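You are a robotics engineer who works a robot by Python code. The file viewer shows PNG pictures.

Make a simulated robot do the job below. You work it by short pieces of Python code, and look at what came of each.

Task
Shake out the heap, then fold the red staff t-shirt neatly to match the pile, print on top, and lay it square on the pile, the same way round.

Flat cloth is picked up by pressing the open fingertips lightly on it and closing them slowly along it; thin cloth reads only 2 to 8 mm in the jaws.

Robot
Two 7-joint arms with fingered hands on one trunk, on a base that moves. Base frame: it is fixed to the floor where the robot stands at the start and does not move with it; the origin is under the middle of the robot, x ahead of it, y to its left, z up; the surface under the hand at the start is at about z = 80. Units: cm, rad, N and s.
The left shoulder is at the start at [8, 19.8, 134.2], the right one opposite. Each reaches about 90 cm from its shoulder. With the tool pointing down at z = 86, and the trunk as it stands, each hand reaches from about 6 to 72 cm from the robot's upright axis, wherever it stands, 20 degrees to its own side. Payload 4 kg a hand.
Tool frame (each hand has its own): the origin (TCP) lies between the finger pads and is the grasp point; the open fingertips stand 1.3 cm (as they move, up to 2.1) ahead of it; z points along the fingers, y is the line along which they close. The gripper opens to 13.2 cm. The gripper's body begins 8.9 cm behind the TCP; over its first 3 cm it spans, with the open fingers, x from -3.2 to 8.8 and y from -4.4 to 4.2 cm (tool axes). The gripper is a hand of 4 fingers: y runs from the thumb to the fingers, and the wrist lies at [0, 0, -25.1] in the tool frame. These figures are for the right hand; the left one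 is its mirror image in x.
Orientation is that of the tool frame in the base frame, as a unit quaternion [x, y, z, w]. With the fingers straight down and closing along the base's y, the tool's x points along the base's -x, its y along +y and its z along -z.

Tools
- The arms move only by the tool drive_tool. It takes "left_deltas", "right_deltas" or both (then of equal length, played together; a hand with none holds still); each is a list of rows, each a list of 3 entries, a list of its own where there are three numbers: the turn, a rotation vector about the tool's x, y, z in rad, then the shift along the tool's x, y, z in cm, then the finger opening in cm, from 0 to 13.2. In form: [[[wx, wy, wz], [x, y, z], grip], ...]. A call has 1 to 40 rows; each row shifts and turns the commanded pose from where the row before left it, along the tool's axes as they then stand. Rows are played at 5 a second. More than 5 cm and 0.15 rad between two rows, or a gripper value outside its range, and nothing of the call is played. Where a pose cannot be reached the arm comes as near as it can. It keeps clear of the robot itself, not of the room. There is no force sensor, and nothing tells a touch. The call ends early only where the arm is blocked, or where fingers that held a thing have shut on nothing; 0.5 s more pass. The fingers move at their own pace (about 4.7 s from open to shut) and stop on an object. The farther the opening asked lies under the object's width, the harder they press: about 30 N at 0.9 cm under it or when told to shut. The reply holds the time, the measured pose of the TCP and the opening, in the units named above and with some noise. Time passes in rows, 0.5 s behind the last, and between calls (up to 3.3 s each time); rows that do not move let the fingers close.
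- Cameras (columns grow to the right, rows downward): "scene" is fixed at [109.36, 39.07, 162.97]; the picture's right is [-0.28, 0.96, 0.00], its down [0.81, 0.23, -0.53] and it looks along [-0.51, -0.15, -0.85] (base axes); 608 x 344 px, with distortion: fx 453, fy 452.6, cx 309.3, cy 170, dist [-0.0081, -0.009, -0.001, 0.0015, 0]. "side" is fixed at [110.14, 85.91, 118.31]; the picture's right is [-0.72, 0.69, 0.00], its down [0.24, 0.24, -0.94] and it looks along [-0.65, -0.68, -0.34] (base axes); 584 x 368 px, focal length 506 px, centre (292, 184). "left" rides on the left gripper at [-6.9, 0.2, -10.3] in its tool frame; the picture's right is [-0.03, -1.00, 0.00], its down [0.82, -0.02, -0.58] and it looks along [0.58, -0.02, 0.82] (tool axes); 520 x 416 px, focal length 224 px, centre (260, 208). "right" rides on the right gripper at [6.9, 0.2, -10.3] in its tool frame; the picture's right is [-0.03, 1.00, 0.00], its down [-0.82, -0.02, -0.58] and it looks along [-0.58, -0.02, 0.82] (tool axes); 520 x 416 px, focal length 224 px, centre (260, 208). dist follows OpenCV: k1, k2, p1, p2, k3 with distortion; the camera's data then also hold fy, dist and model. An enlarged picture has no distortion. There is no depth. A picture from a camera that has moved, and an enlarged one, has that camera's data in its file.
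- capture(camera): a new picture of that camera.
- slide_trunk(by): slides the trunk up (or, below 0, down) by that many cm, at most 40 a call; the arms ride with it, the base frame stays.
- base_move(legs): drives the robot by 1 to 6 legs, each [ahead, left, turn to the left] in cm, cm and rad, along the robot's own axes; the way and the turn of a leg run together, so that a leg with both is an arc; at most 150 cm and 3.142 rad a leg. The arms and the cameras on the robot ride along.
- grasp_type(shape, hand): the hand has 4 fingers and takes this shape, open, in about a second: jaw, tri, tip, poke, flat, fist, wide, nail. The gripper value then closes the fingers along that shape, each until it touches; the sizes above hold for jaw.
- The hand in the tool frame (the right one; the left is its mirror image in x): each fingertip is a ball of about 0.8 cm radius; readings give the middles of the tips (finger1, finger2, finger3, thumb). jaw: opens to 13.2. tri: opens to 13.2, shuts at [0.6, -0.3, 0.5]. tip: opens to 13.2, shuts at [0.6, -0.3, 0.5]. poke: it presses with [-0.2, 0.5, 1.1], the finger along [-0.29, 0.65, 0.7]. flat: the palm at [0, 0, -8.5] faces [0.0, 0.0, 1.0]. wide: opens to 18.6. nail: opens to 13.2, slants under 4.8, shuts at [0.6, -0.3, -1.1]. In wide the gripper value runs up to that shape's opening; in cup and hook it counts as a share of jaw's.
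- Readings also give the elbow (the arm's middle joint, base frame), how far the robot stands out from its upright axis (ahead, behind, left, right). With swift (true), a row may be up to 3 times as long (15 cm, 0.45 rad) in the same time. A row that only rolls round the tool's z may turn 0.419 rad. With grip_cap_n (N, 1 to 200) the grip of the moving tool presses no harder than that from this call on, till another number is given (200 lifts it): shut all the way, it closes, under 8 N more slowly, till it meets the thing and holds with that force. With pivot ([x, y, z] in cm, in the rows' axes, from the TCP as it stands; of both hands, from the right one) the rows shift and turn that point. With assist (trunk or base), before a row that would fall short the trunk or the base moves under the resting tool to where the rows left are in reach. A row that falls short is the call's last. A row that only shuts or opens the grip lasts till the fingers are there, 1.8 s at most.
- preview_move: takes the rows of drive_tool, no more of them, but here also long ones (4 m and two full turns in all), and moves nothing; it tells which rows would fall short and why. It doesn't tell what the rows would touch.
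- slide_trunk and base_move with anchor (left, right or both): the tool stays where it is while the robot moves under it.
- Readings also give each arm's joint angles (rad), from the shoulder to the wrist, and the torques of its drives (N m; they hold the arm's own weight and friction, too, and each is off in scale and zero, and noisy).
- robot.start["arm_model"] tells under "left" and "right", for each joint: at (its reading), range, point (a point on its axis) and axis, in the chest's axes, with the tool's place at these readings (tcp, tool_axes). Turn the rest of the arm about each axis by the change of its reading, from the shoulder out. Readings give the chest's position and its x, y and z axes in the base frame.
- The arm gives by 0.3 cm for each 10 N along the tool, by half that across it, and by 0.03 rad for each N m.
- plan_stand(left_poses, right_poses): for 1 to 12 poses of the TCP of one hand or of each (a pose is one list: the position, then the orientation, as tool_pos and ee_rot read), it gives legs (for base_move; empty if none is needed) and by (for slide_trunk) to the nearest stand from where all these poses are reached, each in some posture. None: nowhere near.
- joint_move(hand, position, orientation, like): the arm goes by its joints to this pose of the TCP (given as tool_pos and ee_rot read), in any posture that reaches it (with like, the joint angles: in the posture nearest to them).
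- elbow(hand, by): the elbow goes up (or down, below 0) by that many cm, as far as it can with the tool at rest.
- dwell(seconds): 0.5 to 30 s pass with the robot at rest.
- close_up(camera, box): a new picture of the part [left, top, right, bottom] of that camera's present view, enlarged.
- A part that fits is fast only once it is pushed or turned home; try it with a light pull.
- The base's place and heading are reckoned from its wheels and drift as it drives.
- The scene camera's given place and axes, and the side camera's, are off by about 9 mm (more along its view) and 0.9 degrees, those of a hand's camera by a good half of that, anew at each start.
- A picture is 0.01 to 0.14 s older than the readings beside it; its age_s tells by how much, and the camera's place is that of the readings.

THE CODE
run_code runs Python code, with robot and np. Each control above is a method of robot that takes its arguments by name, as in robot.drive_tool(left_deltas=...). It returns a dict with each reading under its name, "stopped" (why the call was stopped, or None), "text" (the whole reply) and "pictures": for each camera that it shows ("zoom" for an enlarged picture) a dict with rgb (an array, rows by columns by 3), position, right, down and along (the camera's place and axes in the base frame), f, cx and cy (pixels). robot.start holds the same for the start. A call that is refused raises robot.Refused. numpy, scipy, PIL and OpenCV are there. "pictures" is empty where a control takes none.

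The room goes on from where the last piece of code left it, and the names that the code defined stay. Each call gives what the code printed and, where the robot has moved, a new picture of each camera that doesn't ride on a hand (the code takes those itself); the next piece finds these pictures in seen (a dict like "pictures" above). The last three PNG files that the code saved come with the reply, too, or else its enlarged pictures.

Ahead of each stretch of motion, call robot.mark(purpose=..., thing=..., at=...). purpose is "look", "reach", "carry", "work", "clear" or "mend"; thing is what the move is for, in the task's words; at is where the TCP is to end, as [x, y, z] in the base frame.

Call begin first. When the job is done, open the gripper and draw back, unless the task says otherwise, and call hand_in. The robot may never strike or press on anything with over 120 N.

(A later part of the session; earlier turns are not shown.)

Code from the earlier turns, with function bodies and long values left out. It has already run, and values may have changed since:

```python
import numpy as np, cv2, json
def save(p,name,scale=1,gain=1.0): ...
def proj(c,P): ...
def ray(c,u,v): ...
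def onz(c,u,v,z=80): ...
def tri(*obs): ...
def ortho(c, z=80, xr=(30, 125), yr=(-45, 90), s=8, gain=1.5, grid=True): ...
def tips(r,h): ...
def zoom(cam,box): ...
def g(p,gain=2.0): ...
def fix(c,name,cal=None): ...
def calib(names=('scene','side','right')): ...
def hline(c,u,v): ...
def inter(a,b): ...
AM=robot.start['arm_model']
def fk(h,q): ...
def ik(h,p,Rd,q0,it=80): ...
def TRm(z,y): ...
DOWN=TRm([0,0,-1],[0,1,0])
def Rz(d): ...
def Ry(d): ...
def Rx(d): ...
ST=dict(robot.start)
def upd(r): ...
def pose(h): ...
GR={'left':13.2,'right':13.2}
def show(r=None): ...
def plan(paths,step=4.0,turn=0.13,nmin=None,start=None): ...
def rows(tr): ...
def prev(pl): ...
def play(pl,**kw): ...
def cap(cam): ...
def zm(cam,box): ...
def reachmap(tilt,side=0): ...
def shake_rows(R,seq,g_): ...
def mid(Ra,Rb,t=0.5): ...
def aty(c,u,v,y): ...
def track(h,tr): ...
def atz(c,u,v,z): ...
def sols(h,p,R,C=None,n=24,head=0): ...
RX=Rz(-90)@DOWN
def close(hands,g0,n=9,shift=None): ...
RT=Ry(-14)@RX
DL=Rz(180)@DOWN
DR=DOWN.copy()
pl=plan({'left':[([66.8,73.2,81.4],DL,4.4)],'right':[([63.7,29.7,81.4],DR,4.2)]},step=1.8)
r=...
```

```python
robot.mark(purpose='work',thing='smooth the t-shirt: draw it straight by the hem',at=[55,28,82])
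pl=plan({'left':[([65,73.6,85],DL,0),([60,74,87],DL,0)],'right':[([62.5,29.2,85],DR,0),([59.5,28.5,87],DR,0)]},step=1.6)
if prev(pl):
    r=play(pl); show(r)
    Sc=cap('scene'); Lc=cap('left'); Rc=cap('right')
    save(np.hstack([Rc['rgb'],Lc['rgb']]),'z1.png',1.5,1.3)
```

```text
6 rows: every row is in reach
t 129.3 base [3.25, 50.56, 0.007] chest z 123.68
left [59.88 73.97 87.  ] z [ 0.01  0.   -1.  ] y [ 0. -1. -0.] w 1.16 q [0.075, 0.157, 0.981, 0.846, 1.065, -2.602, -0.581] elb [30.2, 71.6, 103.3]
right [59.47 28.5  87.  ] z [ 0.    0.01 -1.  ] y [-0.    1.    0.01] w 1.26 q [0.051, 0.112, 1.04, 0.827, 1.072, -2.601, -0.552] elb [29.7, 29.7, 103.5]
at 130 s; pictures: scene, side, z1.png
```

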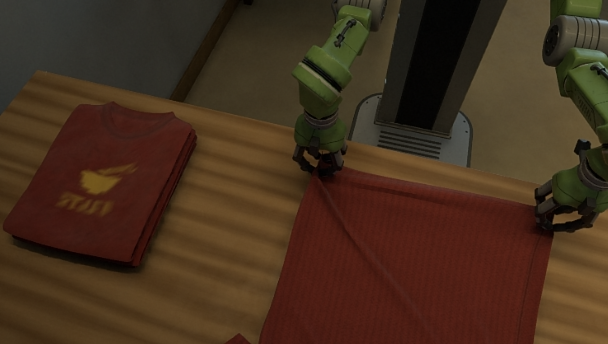

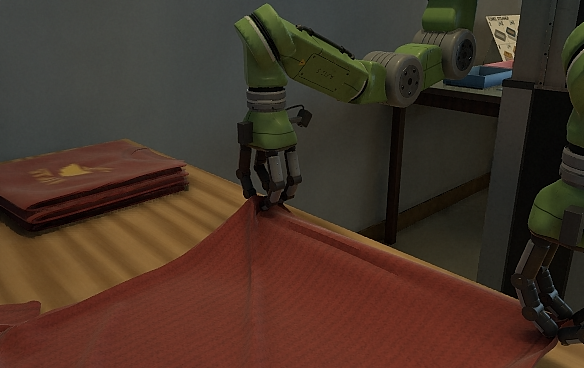

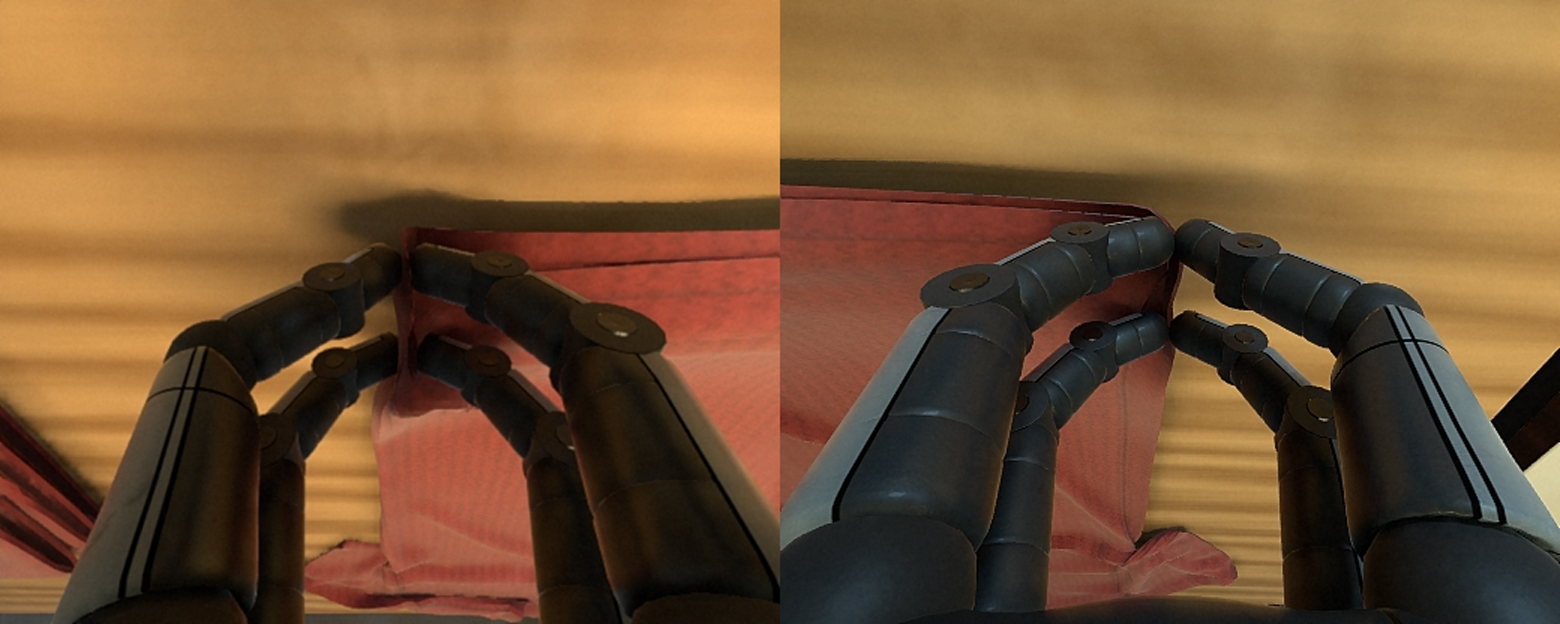

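```python
import itertools, time
# closed-form planar check of the wrist position plus wrist-bend limit
def armsol(h,p,R,base,head,cz):
    A=Rz(head); C=np.array([base[0]+0.3,base[1],cz]); w=A.T@(p-25.1*R[:,2]-C); zt=A.T@R[:,2]
    s=np.array(AM[h]['point'][1]); d=w-s; j1=np.arctan2(d[1],d[0]); r_=np.hypot(d[0],d[1]); dist=np.hypot(r_,d[2])
    return j1,r_,d[2],dist
def segd(a,b,c,d):
    t=np.linspace(0,1,6)[:,None]; P=a+(b-a)*t; Q=c+(d-c)*t
    return np.linalg.norm(P[:,None]-Q[None],axis=2).min()
def chain(h,q):
    x,R,ax,pt=fk(h,q); return [pt[1],pt[2],pt[3],pt[5],x]
def evalcfg(near,far,pn,pf,base,head,cz,tilt,Rn,Rf):
    A=Rz(head); C=np.array([base[0]+0.3,base[1],cz]); q={near:np.array([0,-.2,.8,1.3,1.1,-2.6,0.]),far:np.array([0,.6,.5,.5,.6,-1.7,0.])}
    worst=dict(d=99,j2=9,lim=9,err=0); Q=[]
    for a,b in zip(pn,pf):
        for h,p,R in((near,a,Rn),(far,b,Ry(-tilt)@Rf)):
            q[h],e=ik(h,A.T@(np.array(p)-C),A.T@R,q[h],50); worst['err']=max(worst['err'],e)
            if e>0.5: return None
            worst['j2']=min(worst['j2'],q[h][1])
        c1,c2=chain(near,q[near]),chain(far,q[far])
        worst['d']=min([worst['d']]+[segd(c1[i],c1[i+1],c2[j],c2[j+1]) for i in range(4) for j in range(4)])
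        Q.append((q[near].copy(),q[far].copy()))
    return worst,Q
foldL=([[56,73.5,81.4],[56,63.5,91],[56,53,82.5]],[[100,82,81.4],[100,63.5,99],[100,45,82.5]])
foldR=([[56,28.5,81.4],[56,38,91],[56,47,82.5]],[[99,16,81.4],[99,36,99],[99,55,82.5]])
RH={'left':DL,'right':DR}
t0=time.time()
for nm,(pn,pf),ys in(('L',foldL,range(30,100,5)),('R',foldR,range(5,75,5))):
  for near,far,sg in(('left','right',1),('right','left',-1)):
    res=[]
    for head,bx,by,cz,tilt in itertools.product((0,20,40,60),range(10,45,5),ys,(123,130,137),(0,15,30)):
        hd=sg*head
        if bx+(-5*np.cos(np.radians(head))+15*np.sin(np.radians(head)))>42: continue
        sn=[armsol(near,np.array(p),RH[near],(bx,by),hd,cz) for p in pn]; sf=[armsol(far,np.array(p),Ry(-tilt)@RH[far],(bx,by),hd,cz) for p in pf]
        if max(s[3] for s in sn+sf)>62.5: continue
        m=min(s[3] for s in sn+sf); j1=max(abs(s[0]) for s in sn+sf)
        if j1>1.3: continue
        res.append((round(m,1),hd,bx,by,cz,tilt,round(j1,2)))
    res.sort(reverse=True); print(nm,'near',near)
    for hd in (0,20,40,60):
        for tl in (0,15,30):
            b=[x for x in res if abs(x[1])==hd and x[5]==tl][:1]
            if b:
                x=b[0]; o=evalcfg(near,far,pn,pf,x[2:4],x[1],x[4],x[5],RH[near],RH[far])
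                print('  ',x,None if o is None else {k:round(float(v),2) for k,v in o[0].items()})
print(time.time()-t0)
```

```text
L near left
   (np.float64(39.6), 0, 30, 85, 123, 15, np.float64(1.24)) {'d': 1.75, 'j2': -0.43, 'lim': 9.0, 'err': 0.03}
   (np.float64(43.6), 0, 30, 90, 123, 30, np.float64(1.26)) {'d': 1.5, 'j2': -0.23, 'lim': 9.0, 'err': 0.03}
   (np.float64(32.7), 20, 30, 65, 123, 15, np.float64(1.27)) None
   (np.float64(47.7), 20, 20, 80, 123, 30, np.float64(1.29)) {'d': 1.49, 'j2': 0.01, 'lim': 9.0, 'err': 0.02}
   (np.float64(35.1), 40, 30, 55, 123, 15, np.float64(1.29)) None
   (np.float64(46.0), 40, 20, 60, 123, 30, np.float64(1.26)) {'d': 5.28, 'j2': -0.02, 'lim': 9.0, 'err': 0.02}
   (np.float64(39.5), 60, 30, 45, 123, 15, np.float64(1.26)) {'d': 10.91, 'j2': -0.41, 'lim': 9.0, 'err': 0.02}
   (np.float64(44.4), 60, 25, 45, 123, 30, np.float64(1.24)) {'d': 10.54, 'j2': -0.11, 'lim': 9.0, 'err': 0.03}
L near right
   (np.float64(40.5), 0, 30, 40, 123, 15, np.float64(1.25)) {'d': 2.14, 'j2': -0.35, 'lim': 9.0, 'err': 0.03}
   (np.float64(43.7), 0, 30, 40, 130, 30, np.float64(1.25)) {'d': 1.83, 'j2': -0.27, 'lim': 9.0, 'err': 0.04}
   (np.float64(39.1), -20, 25, 55, 123, 15, np.float64(1.27)) {'d': 1.84, 'j2': -0.42, 'lim': 9.0, 'err': 0.01}
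   (np.float64(45.5), -20, 20, 50, 123, 30, np.float64(1.25)) {'d': 2.19, 'j2': -0.05, 'lim': 9.0, 'err': 0.04}
   (np.float64(34.4), -40, 30, 75, 123, 15, np.float64(1.22)) None
   (np.float64(46.0), -40, 20, 65, 123, 30, np.float64(1.29)) {'d': 4.32, 'j2': -0.03, 'lim': 9.0, 'err': 0.02}
   (np.float64(46.2), -60, 25, 80, 130, 30, np.float64(1.27)) {'d': 9.35, 'j2': -0.11, 'lim': 9.0, 'err': 0.02}
R near left
   (np.float64(34.2), 0, 35, 55, 123, 0, np.float64(1.3)) {'d': 2.73, 'j2': -0.68, 'lim': 9.0, 'err': 0.03}
   (np.float64(42.4), 0, 35, 55, 137, 15, np.float64(1.3)) {'d': 2.87, 'j2': -0.42, 'lim': 9.0, 'err': 0.03}
   (np.float64(44.5), 0, 30, 65, 123, 30, np.float64(1.26)) {'d': 1.3, 'j2': -0.16, 'lim': 9.0, 'err': 0.02}
   (np.float64(38.9), 20, 25, 45, 123, 15, np.float64(1.24)) {'d': 4.04, 'j2': -0.43, 'lim': 9.0, 'err': 0.03}
   (np.float64(48.2), 20, 20, 55, 123, 30, np.float64(1.28)) {'d': 1.28, 'j2': 0.07, 'lim': 9.0, 'err': 0.02}
   (np.float64(29.1), 40, 35, 25, 123, 0, np.float64(1.24)) None
   (np.float64(39.9), 40, 25, 30, 123, 15, np.float64(1.22)) {'d': 9.72, 'j2': -0.39, 'lim': 9.0, 'err': 0.02}
   (np.float64(51.5), 40, 15, 40, 123, 30, np.float64(1.28)) {'d': 4.74, 'j2': 0.3, 'lim': 9.0, 'err': 0.02}
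   (np.float64(44.4), 60, 25, 20, 123, 15, np.float64(1.23)) {'d': 11.9, 'j2': -0.11, 'lim': 9.0, 'err': 0.03}
   (np.float64(49.1), 60, 20, 20, 123, 30, np.float64(1.21)) {'d': 12.0, 'j2': 0.02, 'lim': 9.0, 'err': 0.05}
R near right
   (np.float64(45.5), 0, 30, 10, 123, 15, np.float64(1.26)) {'d': 3.46, 'j2': -0.14, 'lim': 9.0, 'err': 0.02}
   (np.float64(48.7), 0, 30, 15, 137, 30, np.float64(1.24)) {'d': 2.73, 'j2': -0.16, 'lim': 9.0, 'err': 0.03}
   (np.float64(33.6), -20, 30, 35, 123, 15, np.float64(1.27)) None
   (np.float64(49.0), -20, 20, 20, 123, 30, np.float64(1.29)) {'d': 2.33, 'j2': 0.08, 'lim': 9.0, 'err': 0.01}
   (np.float64(35.8), -40, 30, 45, 123, 15, np.float64(1.3)) None
   (np.float64(46.5), -40, 20, 40, 123, 30, np.float64(1.27)) {'d': 4.93, 'j2': -0.0, 'lim': 9.0, 'err': 0.03}
   (np.float64(39.7), -60, 30, 55, 123, 15, np.float64(1.26)) {'d': 10.89, 'j2': -0.4, 'lim': 9.0, 'err': 0.05}
   (np.float64(44.6), -60, 25, 55, 123, 30, np.float64(1.24)) {'d': 10.52, 'j2': -0.14, 'lim': 9.0, 'err': 0.03}
1.811420202255249
at 130 s; pictures: none, as the robot has not moved
```

```python
def tiltR(R,t,bear):
    return Rz(bear)@Ry(-t)@Rz(-bear)@R
def planar(h,p,R,base,head,cz):
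    A=Rz(head); C=np.array([base[0]+0.3,base[1],cz]); s=C+A@np.array(AM[h]['point'][1]); w=np.array(p)-25.1*R[:,2]
    d=w-s; b=np.degrees(np.arctan2(d[1],d[0])); return s,w,np.linalg.norm(d),(b-head+180)%360-180,b
def search(pn,pf,near,far,heads,ys):
    res=[]
    for hd,bx,by,cz in itertools.product(heads,range(15,42,3),ys,(120,126)):
        if bx+(-5*np.cos(np.radians(hd))+15*abs(np.sin(np.radians(hd))))>42: continue
        dm=99; mm=99; tl=[]; ok=True
        for a,b in zip(pn,pf):
            s1,w1,d1,j1,_=planar(near,a,DOWN,(bx,by),hd,cz)
            for t in (0,10,20,30,35):
                br=planar(far,b,DOWN,(bx,by),hd,cz)[4]
                s2,w2,d2,j2,_=planar(far,b,tiltR(DOWN,t,br),(bx,by),hd,cz)
                if d2<62.5: break
            if d2>=62.5 or d1>62.5 or min(d1,d2)<39 or max(abs(j1),abs(j2))>85: ok=False;break
            tl.append(t); mm=min(mm,d1,d2)
            f=lambda v:np.r_[v[:2],0]
            dm=min(dm,segd(f(s1),f(w1),f(s2),f(w2)))
        if ok: res.append((round(float(dm),1),hd,bx,by,cz,tl,round(float(mm),1)))
    res.sort(reverse=True); return res
for nm,(pn,pf),near,far,heads,ys in(('L',foldL,'left','right',(20,30,40,50,60,70),range(10,70,3)),('L',foldL,'right','left',(-20,-30,-40,-50,-60),range(60,100,3)),('R',foldR,'left','right',(20,30,40,50,60,70),range(-10,50,3))):
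    res=search(pn,pf,near,far,heads,ys); print(nm,near)
    for hd in heads:
        for mt in (20,35):
            print('  ',[x for x in res if x[1]==hd and max(x[5])<=mt][:1])
```

```text
L left
   []
   [(6.8, 20, 24, 67, 126, [30, 10, 10], 39.6)]
   [(5.6, 30, 21, 67, 120, [20, 10, 10], 42.7)]
   [(11.3, 30, 21, 55, 120, [35, 10, 10], 40.0)]
   [(8.4, 40, 24, 55, 120, [20, 0, 0], 40.3)]
   [(13.6, 40, 21, 49, 120, [35, 10, 0], 42.0)]
   [(12.9, 50, 27, 46, 120, [20, 0, 0], 39.0)]
   [(20.0, 50, 27, 37, 120, [35, 0, 0], 39.8)]
   [(17.8, 60, 30, 37, 120, [20, 0, 0], 40.3)]
   [(22.4, 60, 30, 31, 120, [35, 0, 0], 41.2)]
   [(14.4, 70, 27, 37, 120, [20, 0, 0], 46.3)]
   [(19.1, 70, 27, 31, 120, [30, 0, 0], 46.9)]
L right
   []
   [(7.0, -20, 24, 60, 126, [10, 10, 30], 39.0)]
   [(5.7, -30, 24, 63, 126, [10, 0, 20], 41.0)]
   [(11.6, -30, 21, 72, 120, [10, 10, 35], 40.0)]
   [(8.7, -40, 24, 72, 120, [0, 0, 20], 40.5)]
   [(14.0, -40, 21, 78, 120, [0, 10, 35], 42.2)]
   [(13.2, -50, 27, 81, 120, [0, 0, 20], 39.2)]
   [(20.4, -50, 27, 90, 120, [0, 0, 35], 40.0)]
   [(18.1, -60, 30, 90, 120, [0, 0, 20], 40.5)]
   [(22.8, -60, 30, 96, 120, [0, 0, 30], 41.8)]
R left
   [(8.3, 20, 24, 41, 126, [10, 0, 20], 39.2)]
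   [(8.7, 20, 21, 38, 126, [20, 10, 35], 40.7)]
   [(8.7, 30, 24, 35, 126, [0, 0, 20], 40.4)]
   [(15.3, 30, 21, 26, 120, [10, 10, 35], 39.1)]
   [(12.9, 40, 24, 26, 120, [0, 0, 20], 39.4)]
   [(18.0, 40, 21, 20, 120, [0, 10, 35], 41.7)]
   [(17.3, 50, 27, 17, 120, [0, 0, 20], 39.1)]
   [(22.1, 50, 27, 11, 126, [0, 0, 35], 40.9)]
   [(22.1, 60, 30, 8, 120, [0, 0, 20], 41.3)]
   [(26.8, 60, 30, 2, 120, [0, 0, 35], 42.3)]
   [(18.8, 70, 27, 8, 120, [0, 0, 20], 47.0)]
   [(23.5, 70, 27, 2, 120, [0, 0, 30], 48.2)]
at 130 s; pictures: none, as the robot has not moved
```

```python
pl=plan({'left':[([55,74,86],DL,0),([53,74,82.2],DL,0)],'right':[([55,28.4,86],DR,0),([53,28.4,82.2],DR,0)]},step=1.8)
ok=prev(pl); print({h:track(h,pl[h])[-1] for h in pl})
if ok:
    r=play(pl); show(r)
    Sc=cap('scene'); Lc=cap('left'); Rc=cap('right')
    save(np.hstack([Rc['rgb'],Lc['rgb']]),'z1.png',1.5,1.3)
    save(ortho(Sc,xr=(40,110),yr=(-10,100),s=10),'o.png')
```

```text
6 rows: every row is in reach
{'left': array([ 0.09, -0.15,  1.02,  1.09,  1.04, -2.57, -0.63,  0.05]), 'right': array([ 0.05, -0.18,  1.06,  1.07,  1.02, -2.55, -0.59,  0.05])}
t 131.5 base [3.25, 50.56, 0.007] chest z 123.68
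left [53.04 73.98 82.21] z [-0. -0. -1.] y [-0. -1.  0.] w 1.16 q [0.091, -0.166, 1.054, 1.068, 1.035, -2.56, -0.637] elb [23.4, 71.2, 99.3]
right [53.02 28.46 82.29] z [-0.01 -0.   -1.  ] y [ 0.  1. -0.] w 1.26 q [0.052, -0.194, 1.1, 1.044, 1.019, -2.548, -0.593] elb [23.2, 29.9, 99.7]
at 132 s; pictures: scene, side, z1.png, o.png
```

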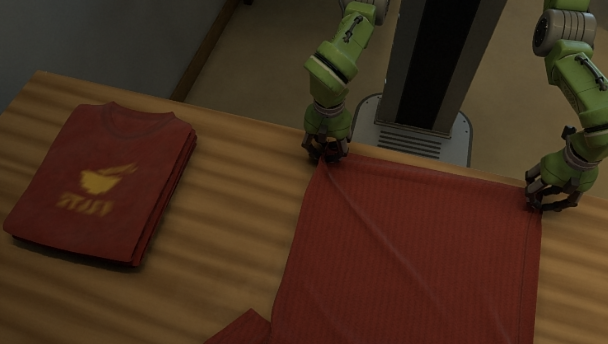

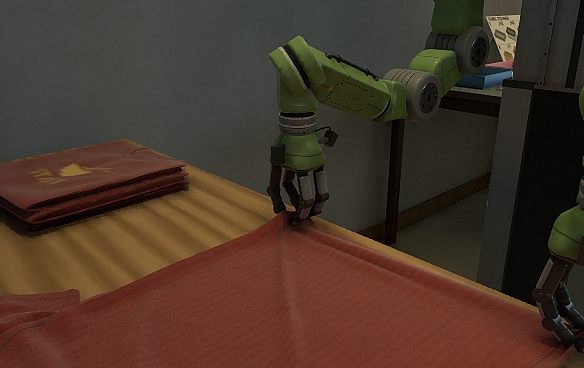

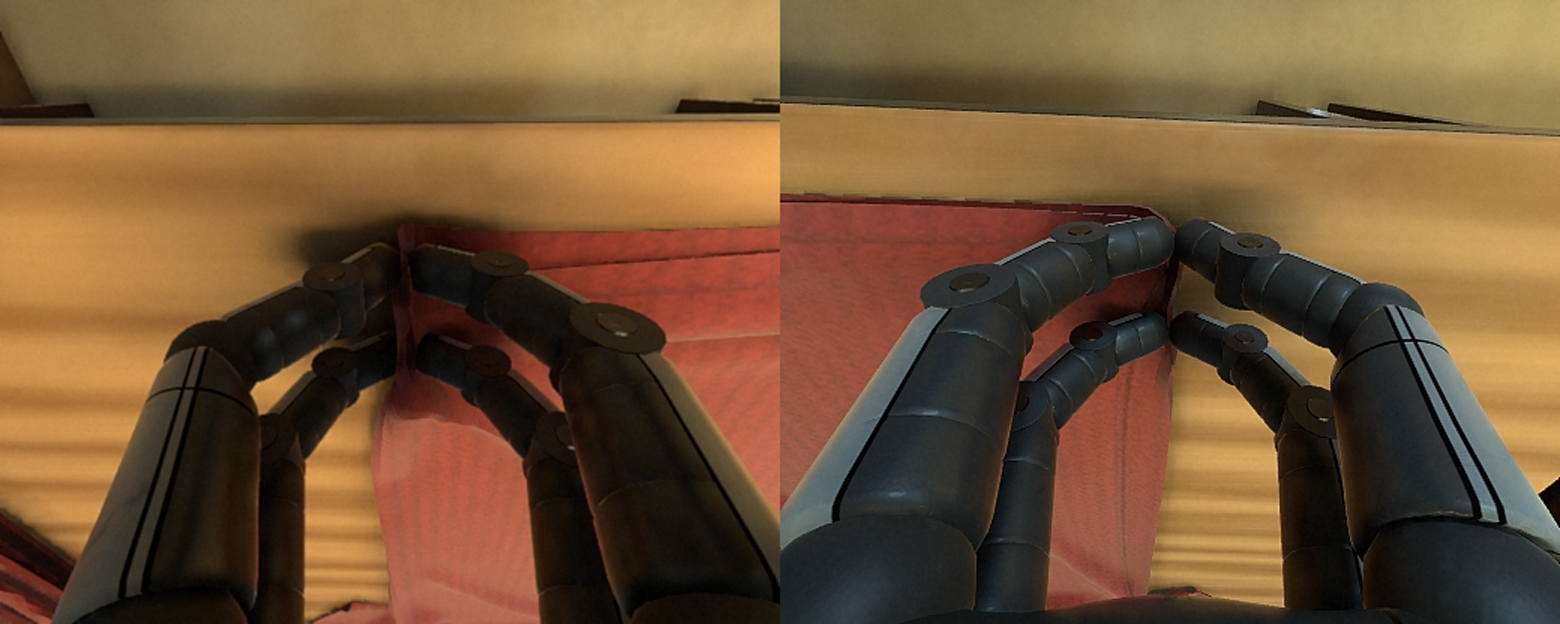

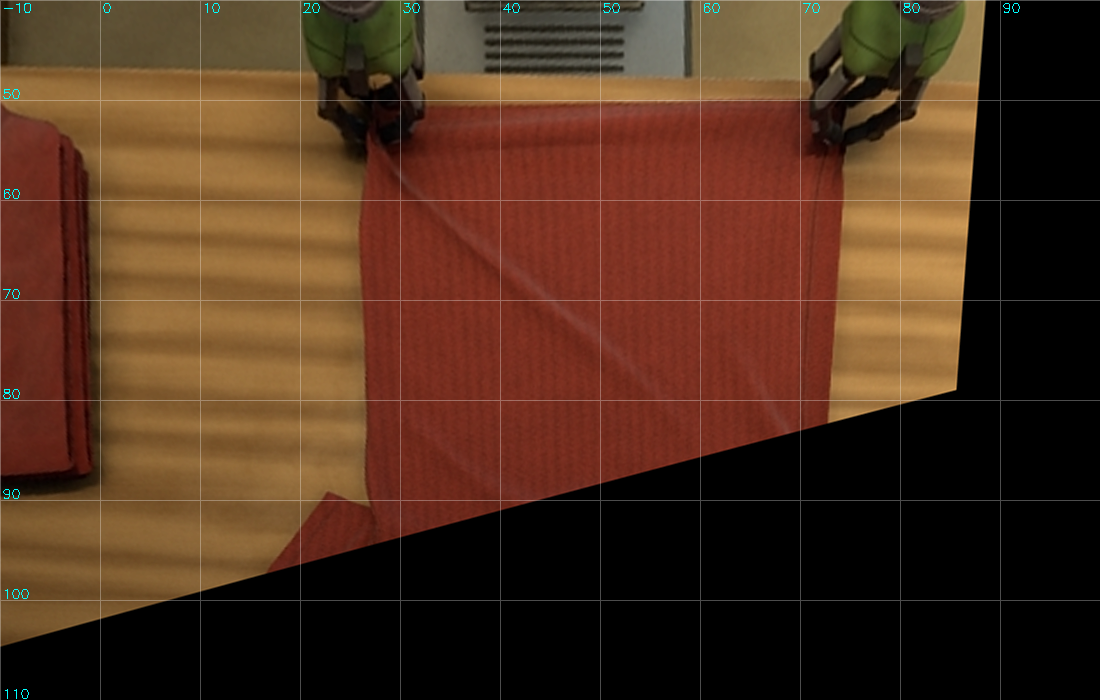

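```python
robot.mark(purpose='clear',thing="t-shirt's right hem corner",at=[70,34,103])
RV=Ry(-12)@DR
pl=plan({'right':[([53,27.6,82.2],DR,2.2),([53,25,82.1],DR,3.5),([55,24.5,87],DR,4.5),([70,34,103],RV,5)]},step=[1,1,2.5,4],nmin=[5,3,1,1])
if prev(pl):
    r=play(pl); show(r)
    Sc=cap('scene'); Rc=cap('right')
    save(Rc,'r.png',2,1.2)
    Rz_=zm('right',[130,180,430,360]); save(Rz_,'z1.png',2,1.3)
    save(ortho(Rz_,xr=(70,130),yr=(0,100),s=12,gain=1.2),'o.png')
```

```text
18 rows: every row is in reach
t 135.6 base [3.25, 50.56, 0.007] chest z 124.03
left [53.08 74.11 82.14] z [-0. -0. -1.] y [-0.01 -1.    0.  ] w 1.16 q [0.091, -0.152, 1.012, 1.1, 1.038, -2.569, -0.634] elb [23.3, 71.2, 99.2]
right [ 70.02  34.13 102.98] z [ 0.2  -0.   -0.98] y [ 0.  1. -0.] w 4.93 q [-0.061, 0.581, 1.065, 0.48, 0.951, -2.477, -0.543] elb [36.7, 32.2, 114.8]
at 136 s; pictures: scene, side, r.png, z1.png, o.png
```

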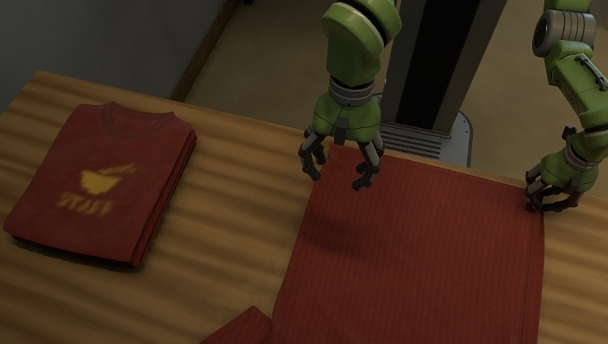

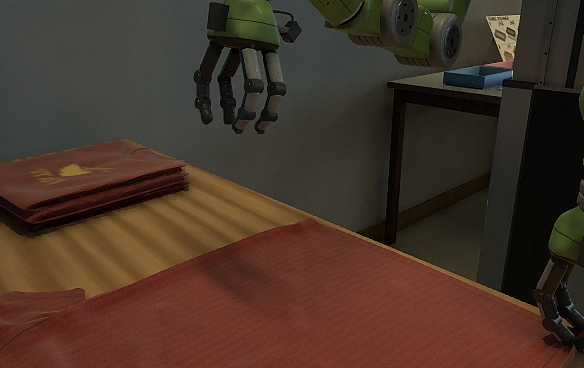

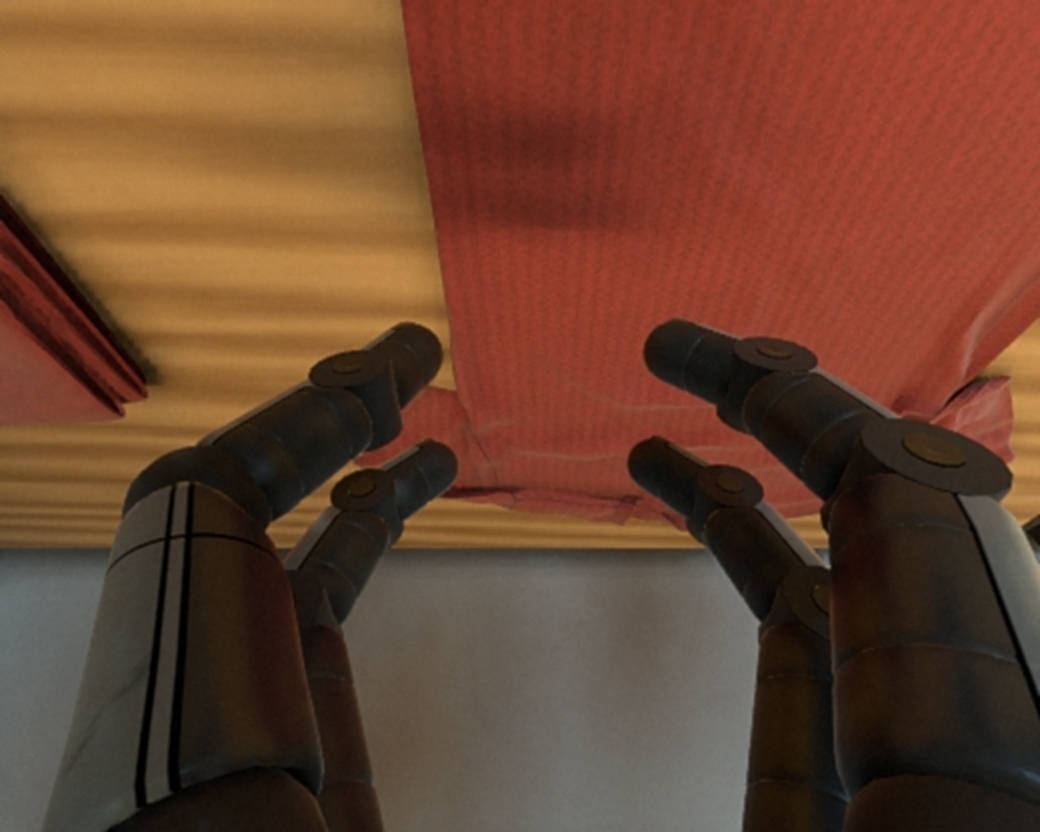

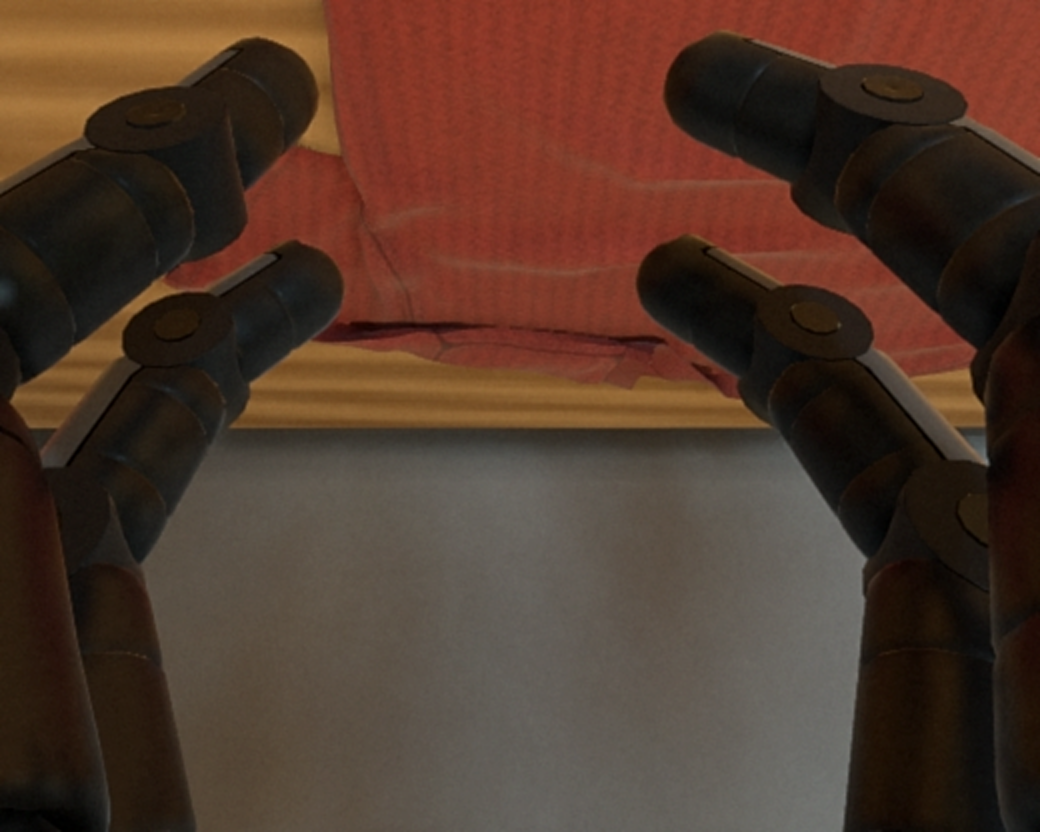

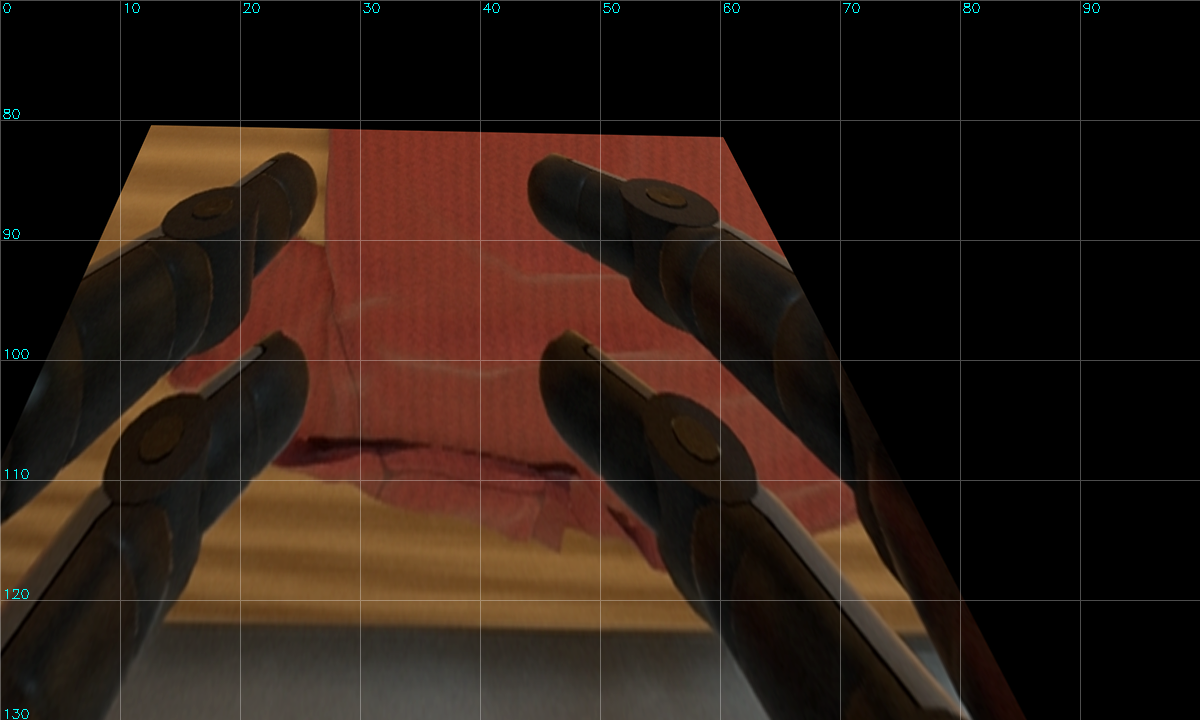

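```python
def leg_to(x,y,hd):
    b=ST['robot x, y, heading']; th=np.radians(hd)-b[2]; d=Rz(-np.degrees(b[2]+th/2))[:2,:2]@(np.array([x,y])-b[:2])
    if abs(th)>1e-6: d=d/np.sinc(th/2/np.pi)
    return [float(d[0]),float(d[1]),float(th)]
robot.mark(purpose='reach',thing="t-shirt's left cuff",at=[97,81,81.5])
lg=leg_to(30,36,60); print(lg)
r=upd(robot.base_move(legs=[lg],anchor='left')); show(r); print(ST['stands out'])
Sc=cap('scene'); Rc=cap('right'); Lc=cap('left')
save(np.hstack([Rc['rgb'],Lc['rgb']]),'z1.png',1.5,1.3)
save(ortho(Rc,xr=(60,130),yr=(20,110),s=12,gain=1.2),'o.png')
```

```text
[16.530374231009684, -27.25187963869753, 1.0401975511965977]
t 144.9 base [29.84, 34.44, 1.004] chest z 124.04
left [54.65 72.04 82.18] z [-0. -0. -1.] y [-0.04 -1.    0.  ] w 1.16 q [-0.511, -0.134, 0.979, 1.124, 1.056, -2.59, -1.054] elb [28.5, 57.8, 98.9]
right [ 79.63  82.2  102.94] z [ 0.11  0.17 -0.98] y [-0.84  0.54  0.  ] w 4.93 q [-0.059, 0.576, 1.061, 0.487, 0.949, -2.473, -0.548] elb [63.2, 53.2, 114.7]
[70.0, 28.0, 29.0, 28.0]
at 145 s; pictures: scene, side, z1.png, o.png
```

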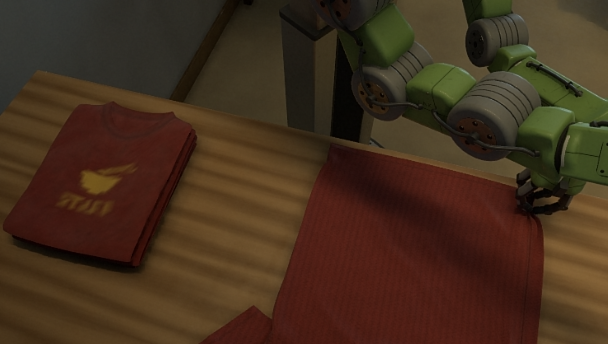

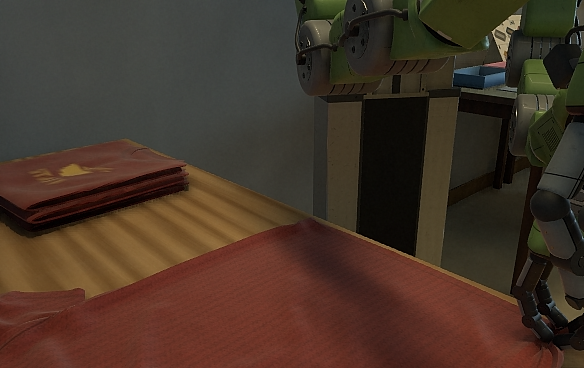

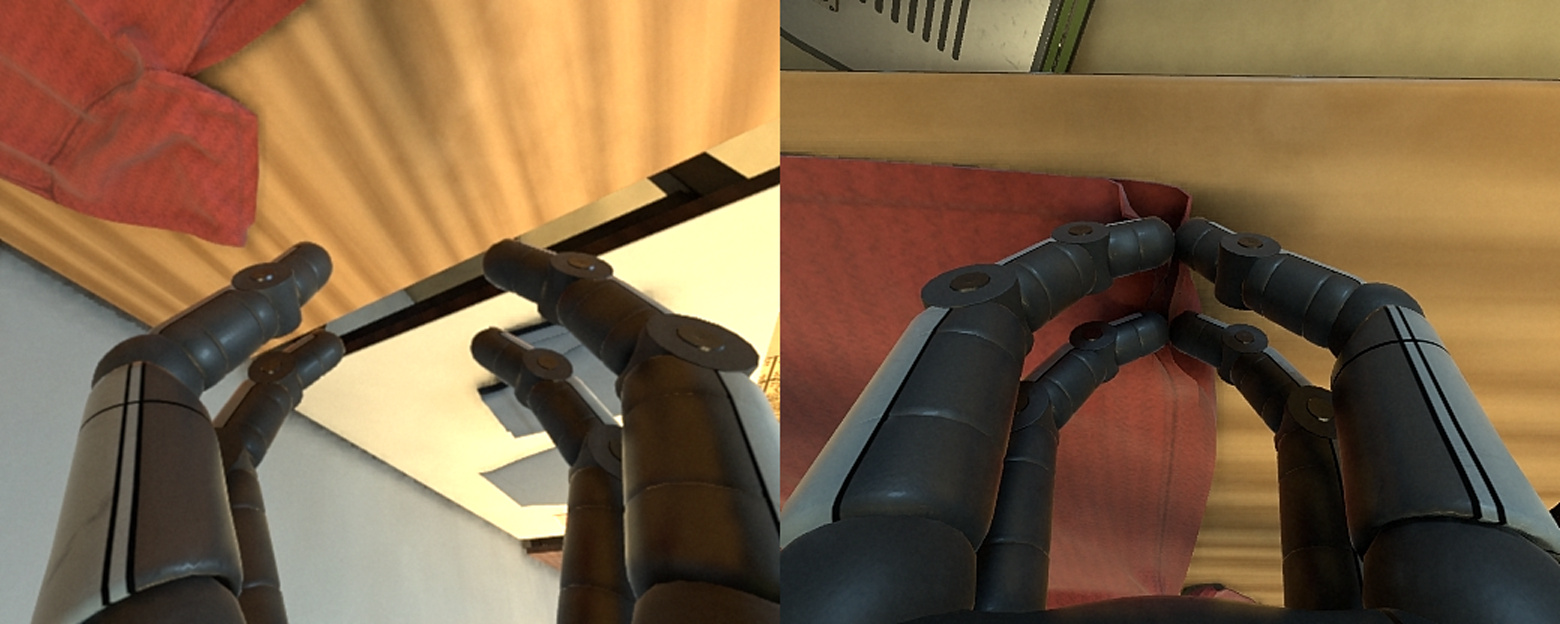

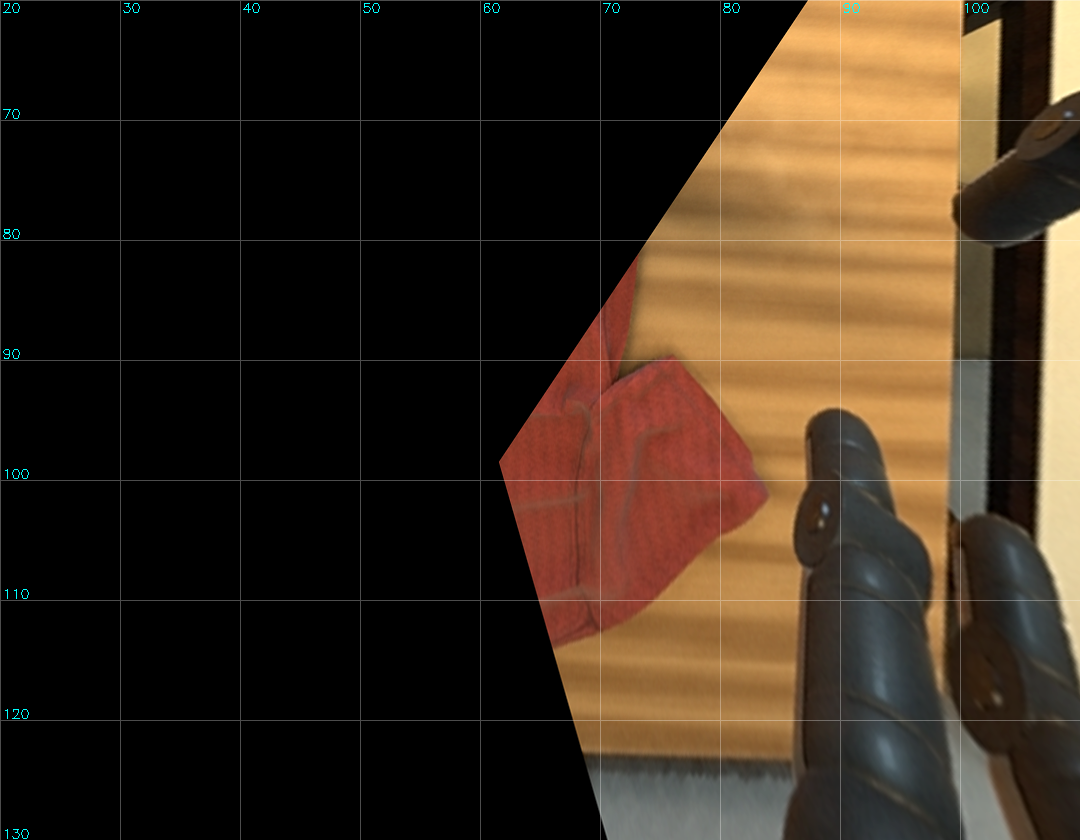

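```python
Zc=zm('scene',[440,160,608,344])
save(np.hstack([ortho(Zc,z=80.2,xr=(42,85),yr=(55,88),s=18,gain=1.8),ortho(Lc,z=80.2,xr=(42,85),yr=(55,88),s=18)]),'o.png')
print([np.round(onz(Lc,(u-780)/1.5,v/1.5),1) for u,v in [(785,71),(1170,75),(1555,79)]])
Zs=zm('side',[490,280,584,368]); im=g(Zs)
for u,v in proj(Zs,tips(ST,'left')): cv2.circle(im,(int(u),int(v)),3,(255,0,255),-1)
Zc2=zm('scene',[500,165,590,230]); im2=g(Zc2,2.5)
for u,v in proj(Zc2,tips(ST,'left')): cv2.circle(im2,(int(u),int(v)),3,(255,0,255),-1)
save(np.hstack([im[:346],im2]),'z1.png',1.3)
```

```text
[array([47.4, 60.7, 80. ]), array([47.7, 72.3, 80. ]), array([48. , 83.9, 80. ])]
at 145 s; pictures: o.png, z1.png
```

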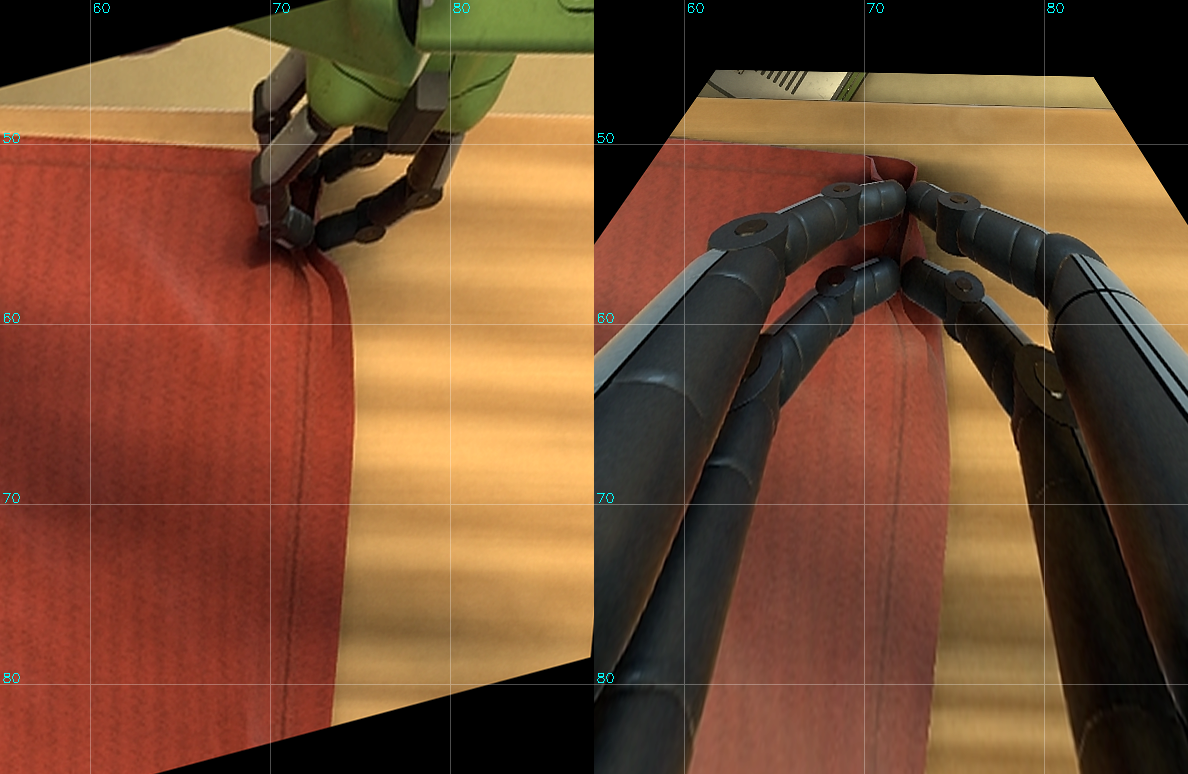

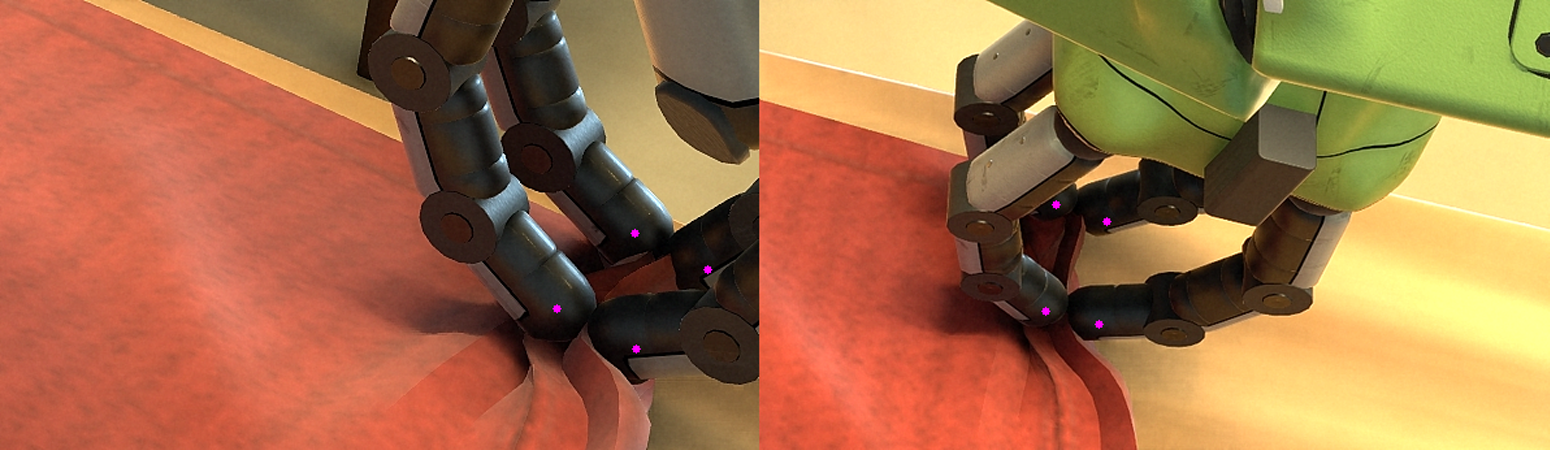

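```python
def track(h,tr):
    q=np.array(ST[h+'_joint angles']); C=np.array(ST['chest position']); A=np.array(ST['chest axes']).T; o=[]
    for p,R in zip(tr[0],tr[1]):
        q,e=ik(h,A.T@(p-C),A.T@R,q); o.append(np.r_[q,e])
    return np.array(o)
RC=Rz(32)@Ry(-27)@DR
pl=plan({'right':[([99.5,80,88],RC,4.6)]},step=4)
if prev(pl):
    r=play(pl); show(r)
    Rc=cap('right'); save(Rc,'r.png',2,1.2)
    save(ortho(Rc,z=80.5,xr=(85,120),yr=(55,95),s=22,gain=1.2),'o.png')
```

```text
7 rows: every row is in reach
t 147.4 base [29.83, 34.44, 1.004] chest z 123.32
left [54.64 72.05 82.17] z [-0. -0. -1.] y [-0.04 -1.    0.  ] w 1.16 q [-0.511, -0.141, 1.011, 1.11, 1.079, -2.616, -1.033] elb [28.6, 57.9, 98.6]
right [99.41 80.09 87.99] z [ 0.39  0.24 -0.89] y [-0.53  0.85 -0.  ] w 4.62 q [0.168, 0.677, 0.485, 0.646, 0.347, -1.611, -0.813] elb [69.1, 51.1, 106.9]
at 147 s; pictures: scene, side, r.png, o.png
```

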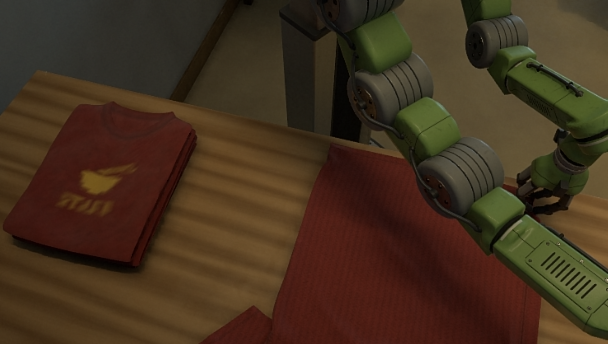

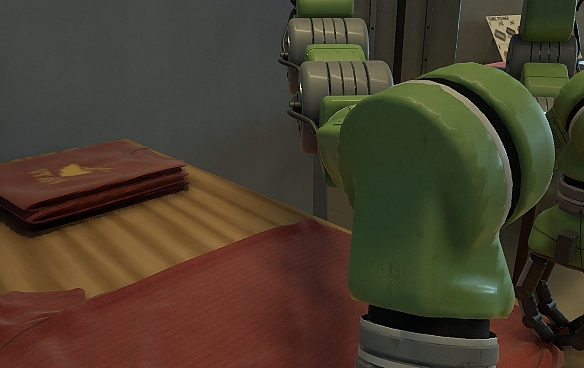

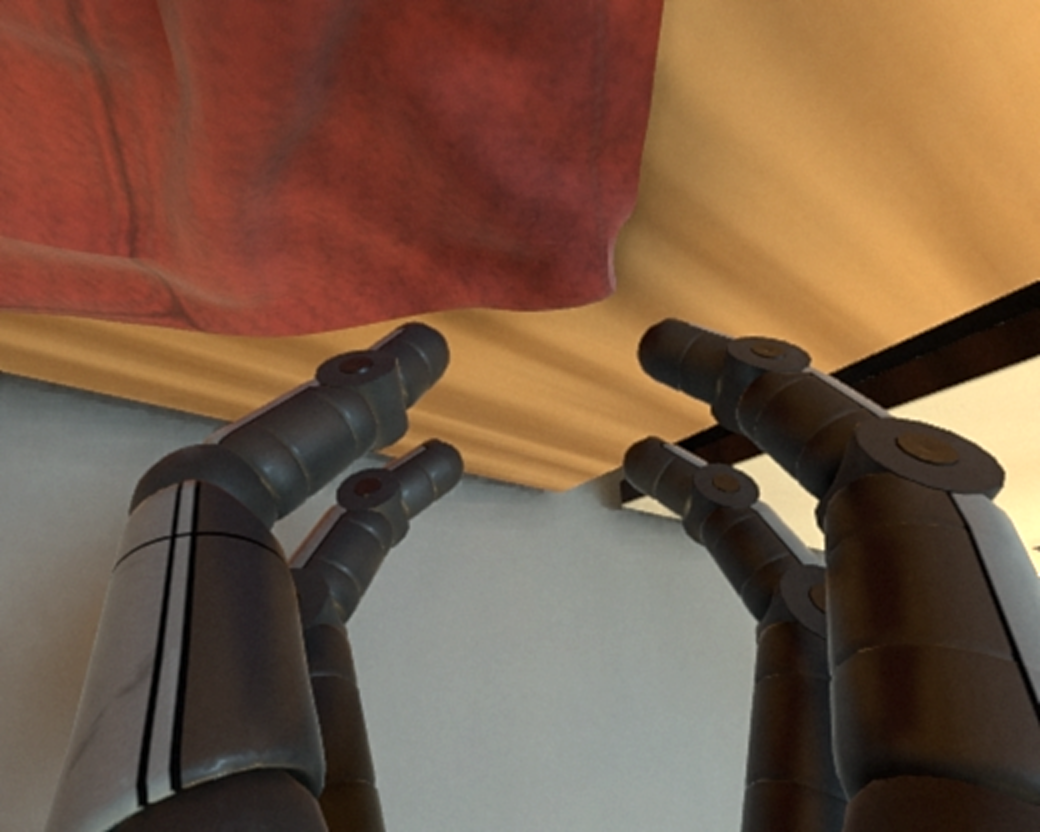

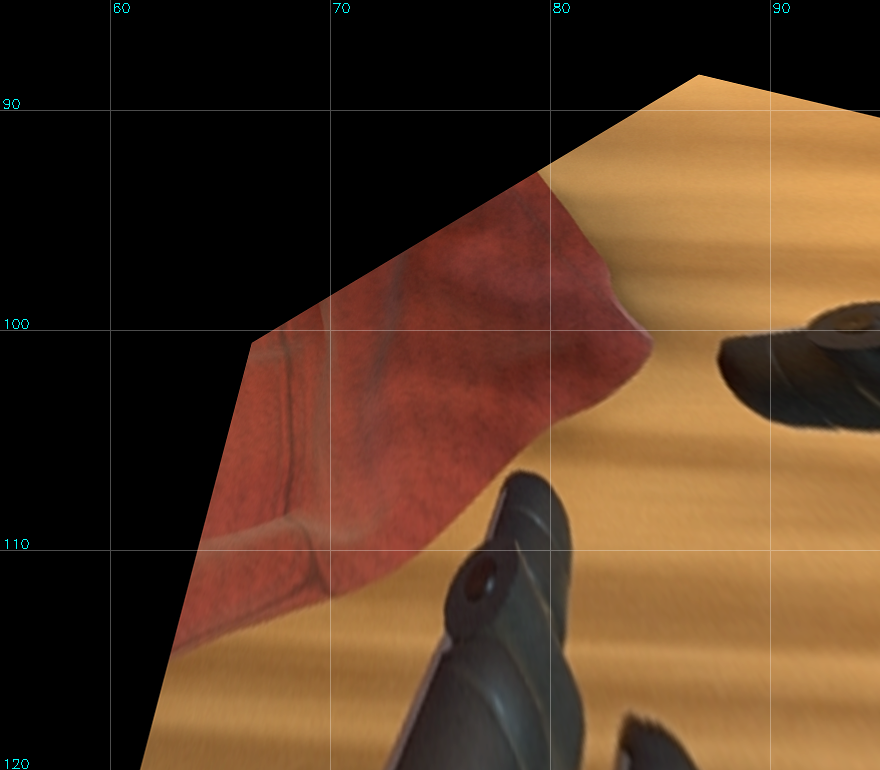

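```python
pl=plan({'right':[([100.2,81.7,82.15],RC,4.6)]},step=1.5)
if prev(pl):
    r=play(pl); print(tips(ST,'right')); r=close(('right',),4.6,n=8); show(r); print(ST['right_fingertips'])
    save(zm('right',[160,110,360,270]),'z1.png',1.5,1.4)
```

```text
5 rows: every row is in reach
[[ 97.49  83.71  81.05]
 [100.12  85.42  82.57]
 [103.41  80.17  82.72]
 [100.73  78.45  81.1 ]]
t 152.6 base [29.83, 34.44, 1.004] chest z 123.32
left [54.64 72.06 82.16] z [-0. -0. -1.] y [-0.04 -1.    0.  ] w 1.16 q [-0.511, -0.143, 1.011, 1.112, 1.079, -2.616, -1.033] elb [28.6, 57.9, 98.6]
right [100.21  81.69  82.14] z [ 0.39  0.24 -0.89] y [-0.53  0.85 -0.  ] w 1.22 q [0.159, 0.841, 0.253, 0.499, 0.23, -1.347, -0.866] elb [70.0, 52.6, 107.7]
[[1.85, 0.78, 0.26], [-1.81, 0.41, 0.11], [-1.78, -0.54, 0.12], [1.79, -0.97, 0.33]]
at 153 s; pictures: scene, side, z1.png
```

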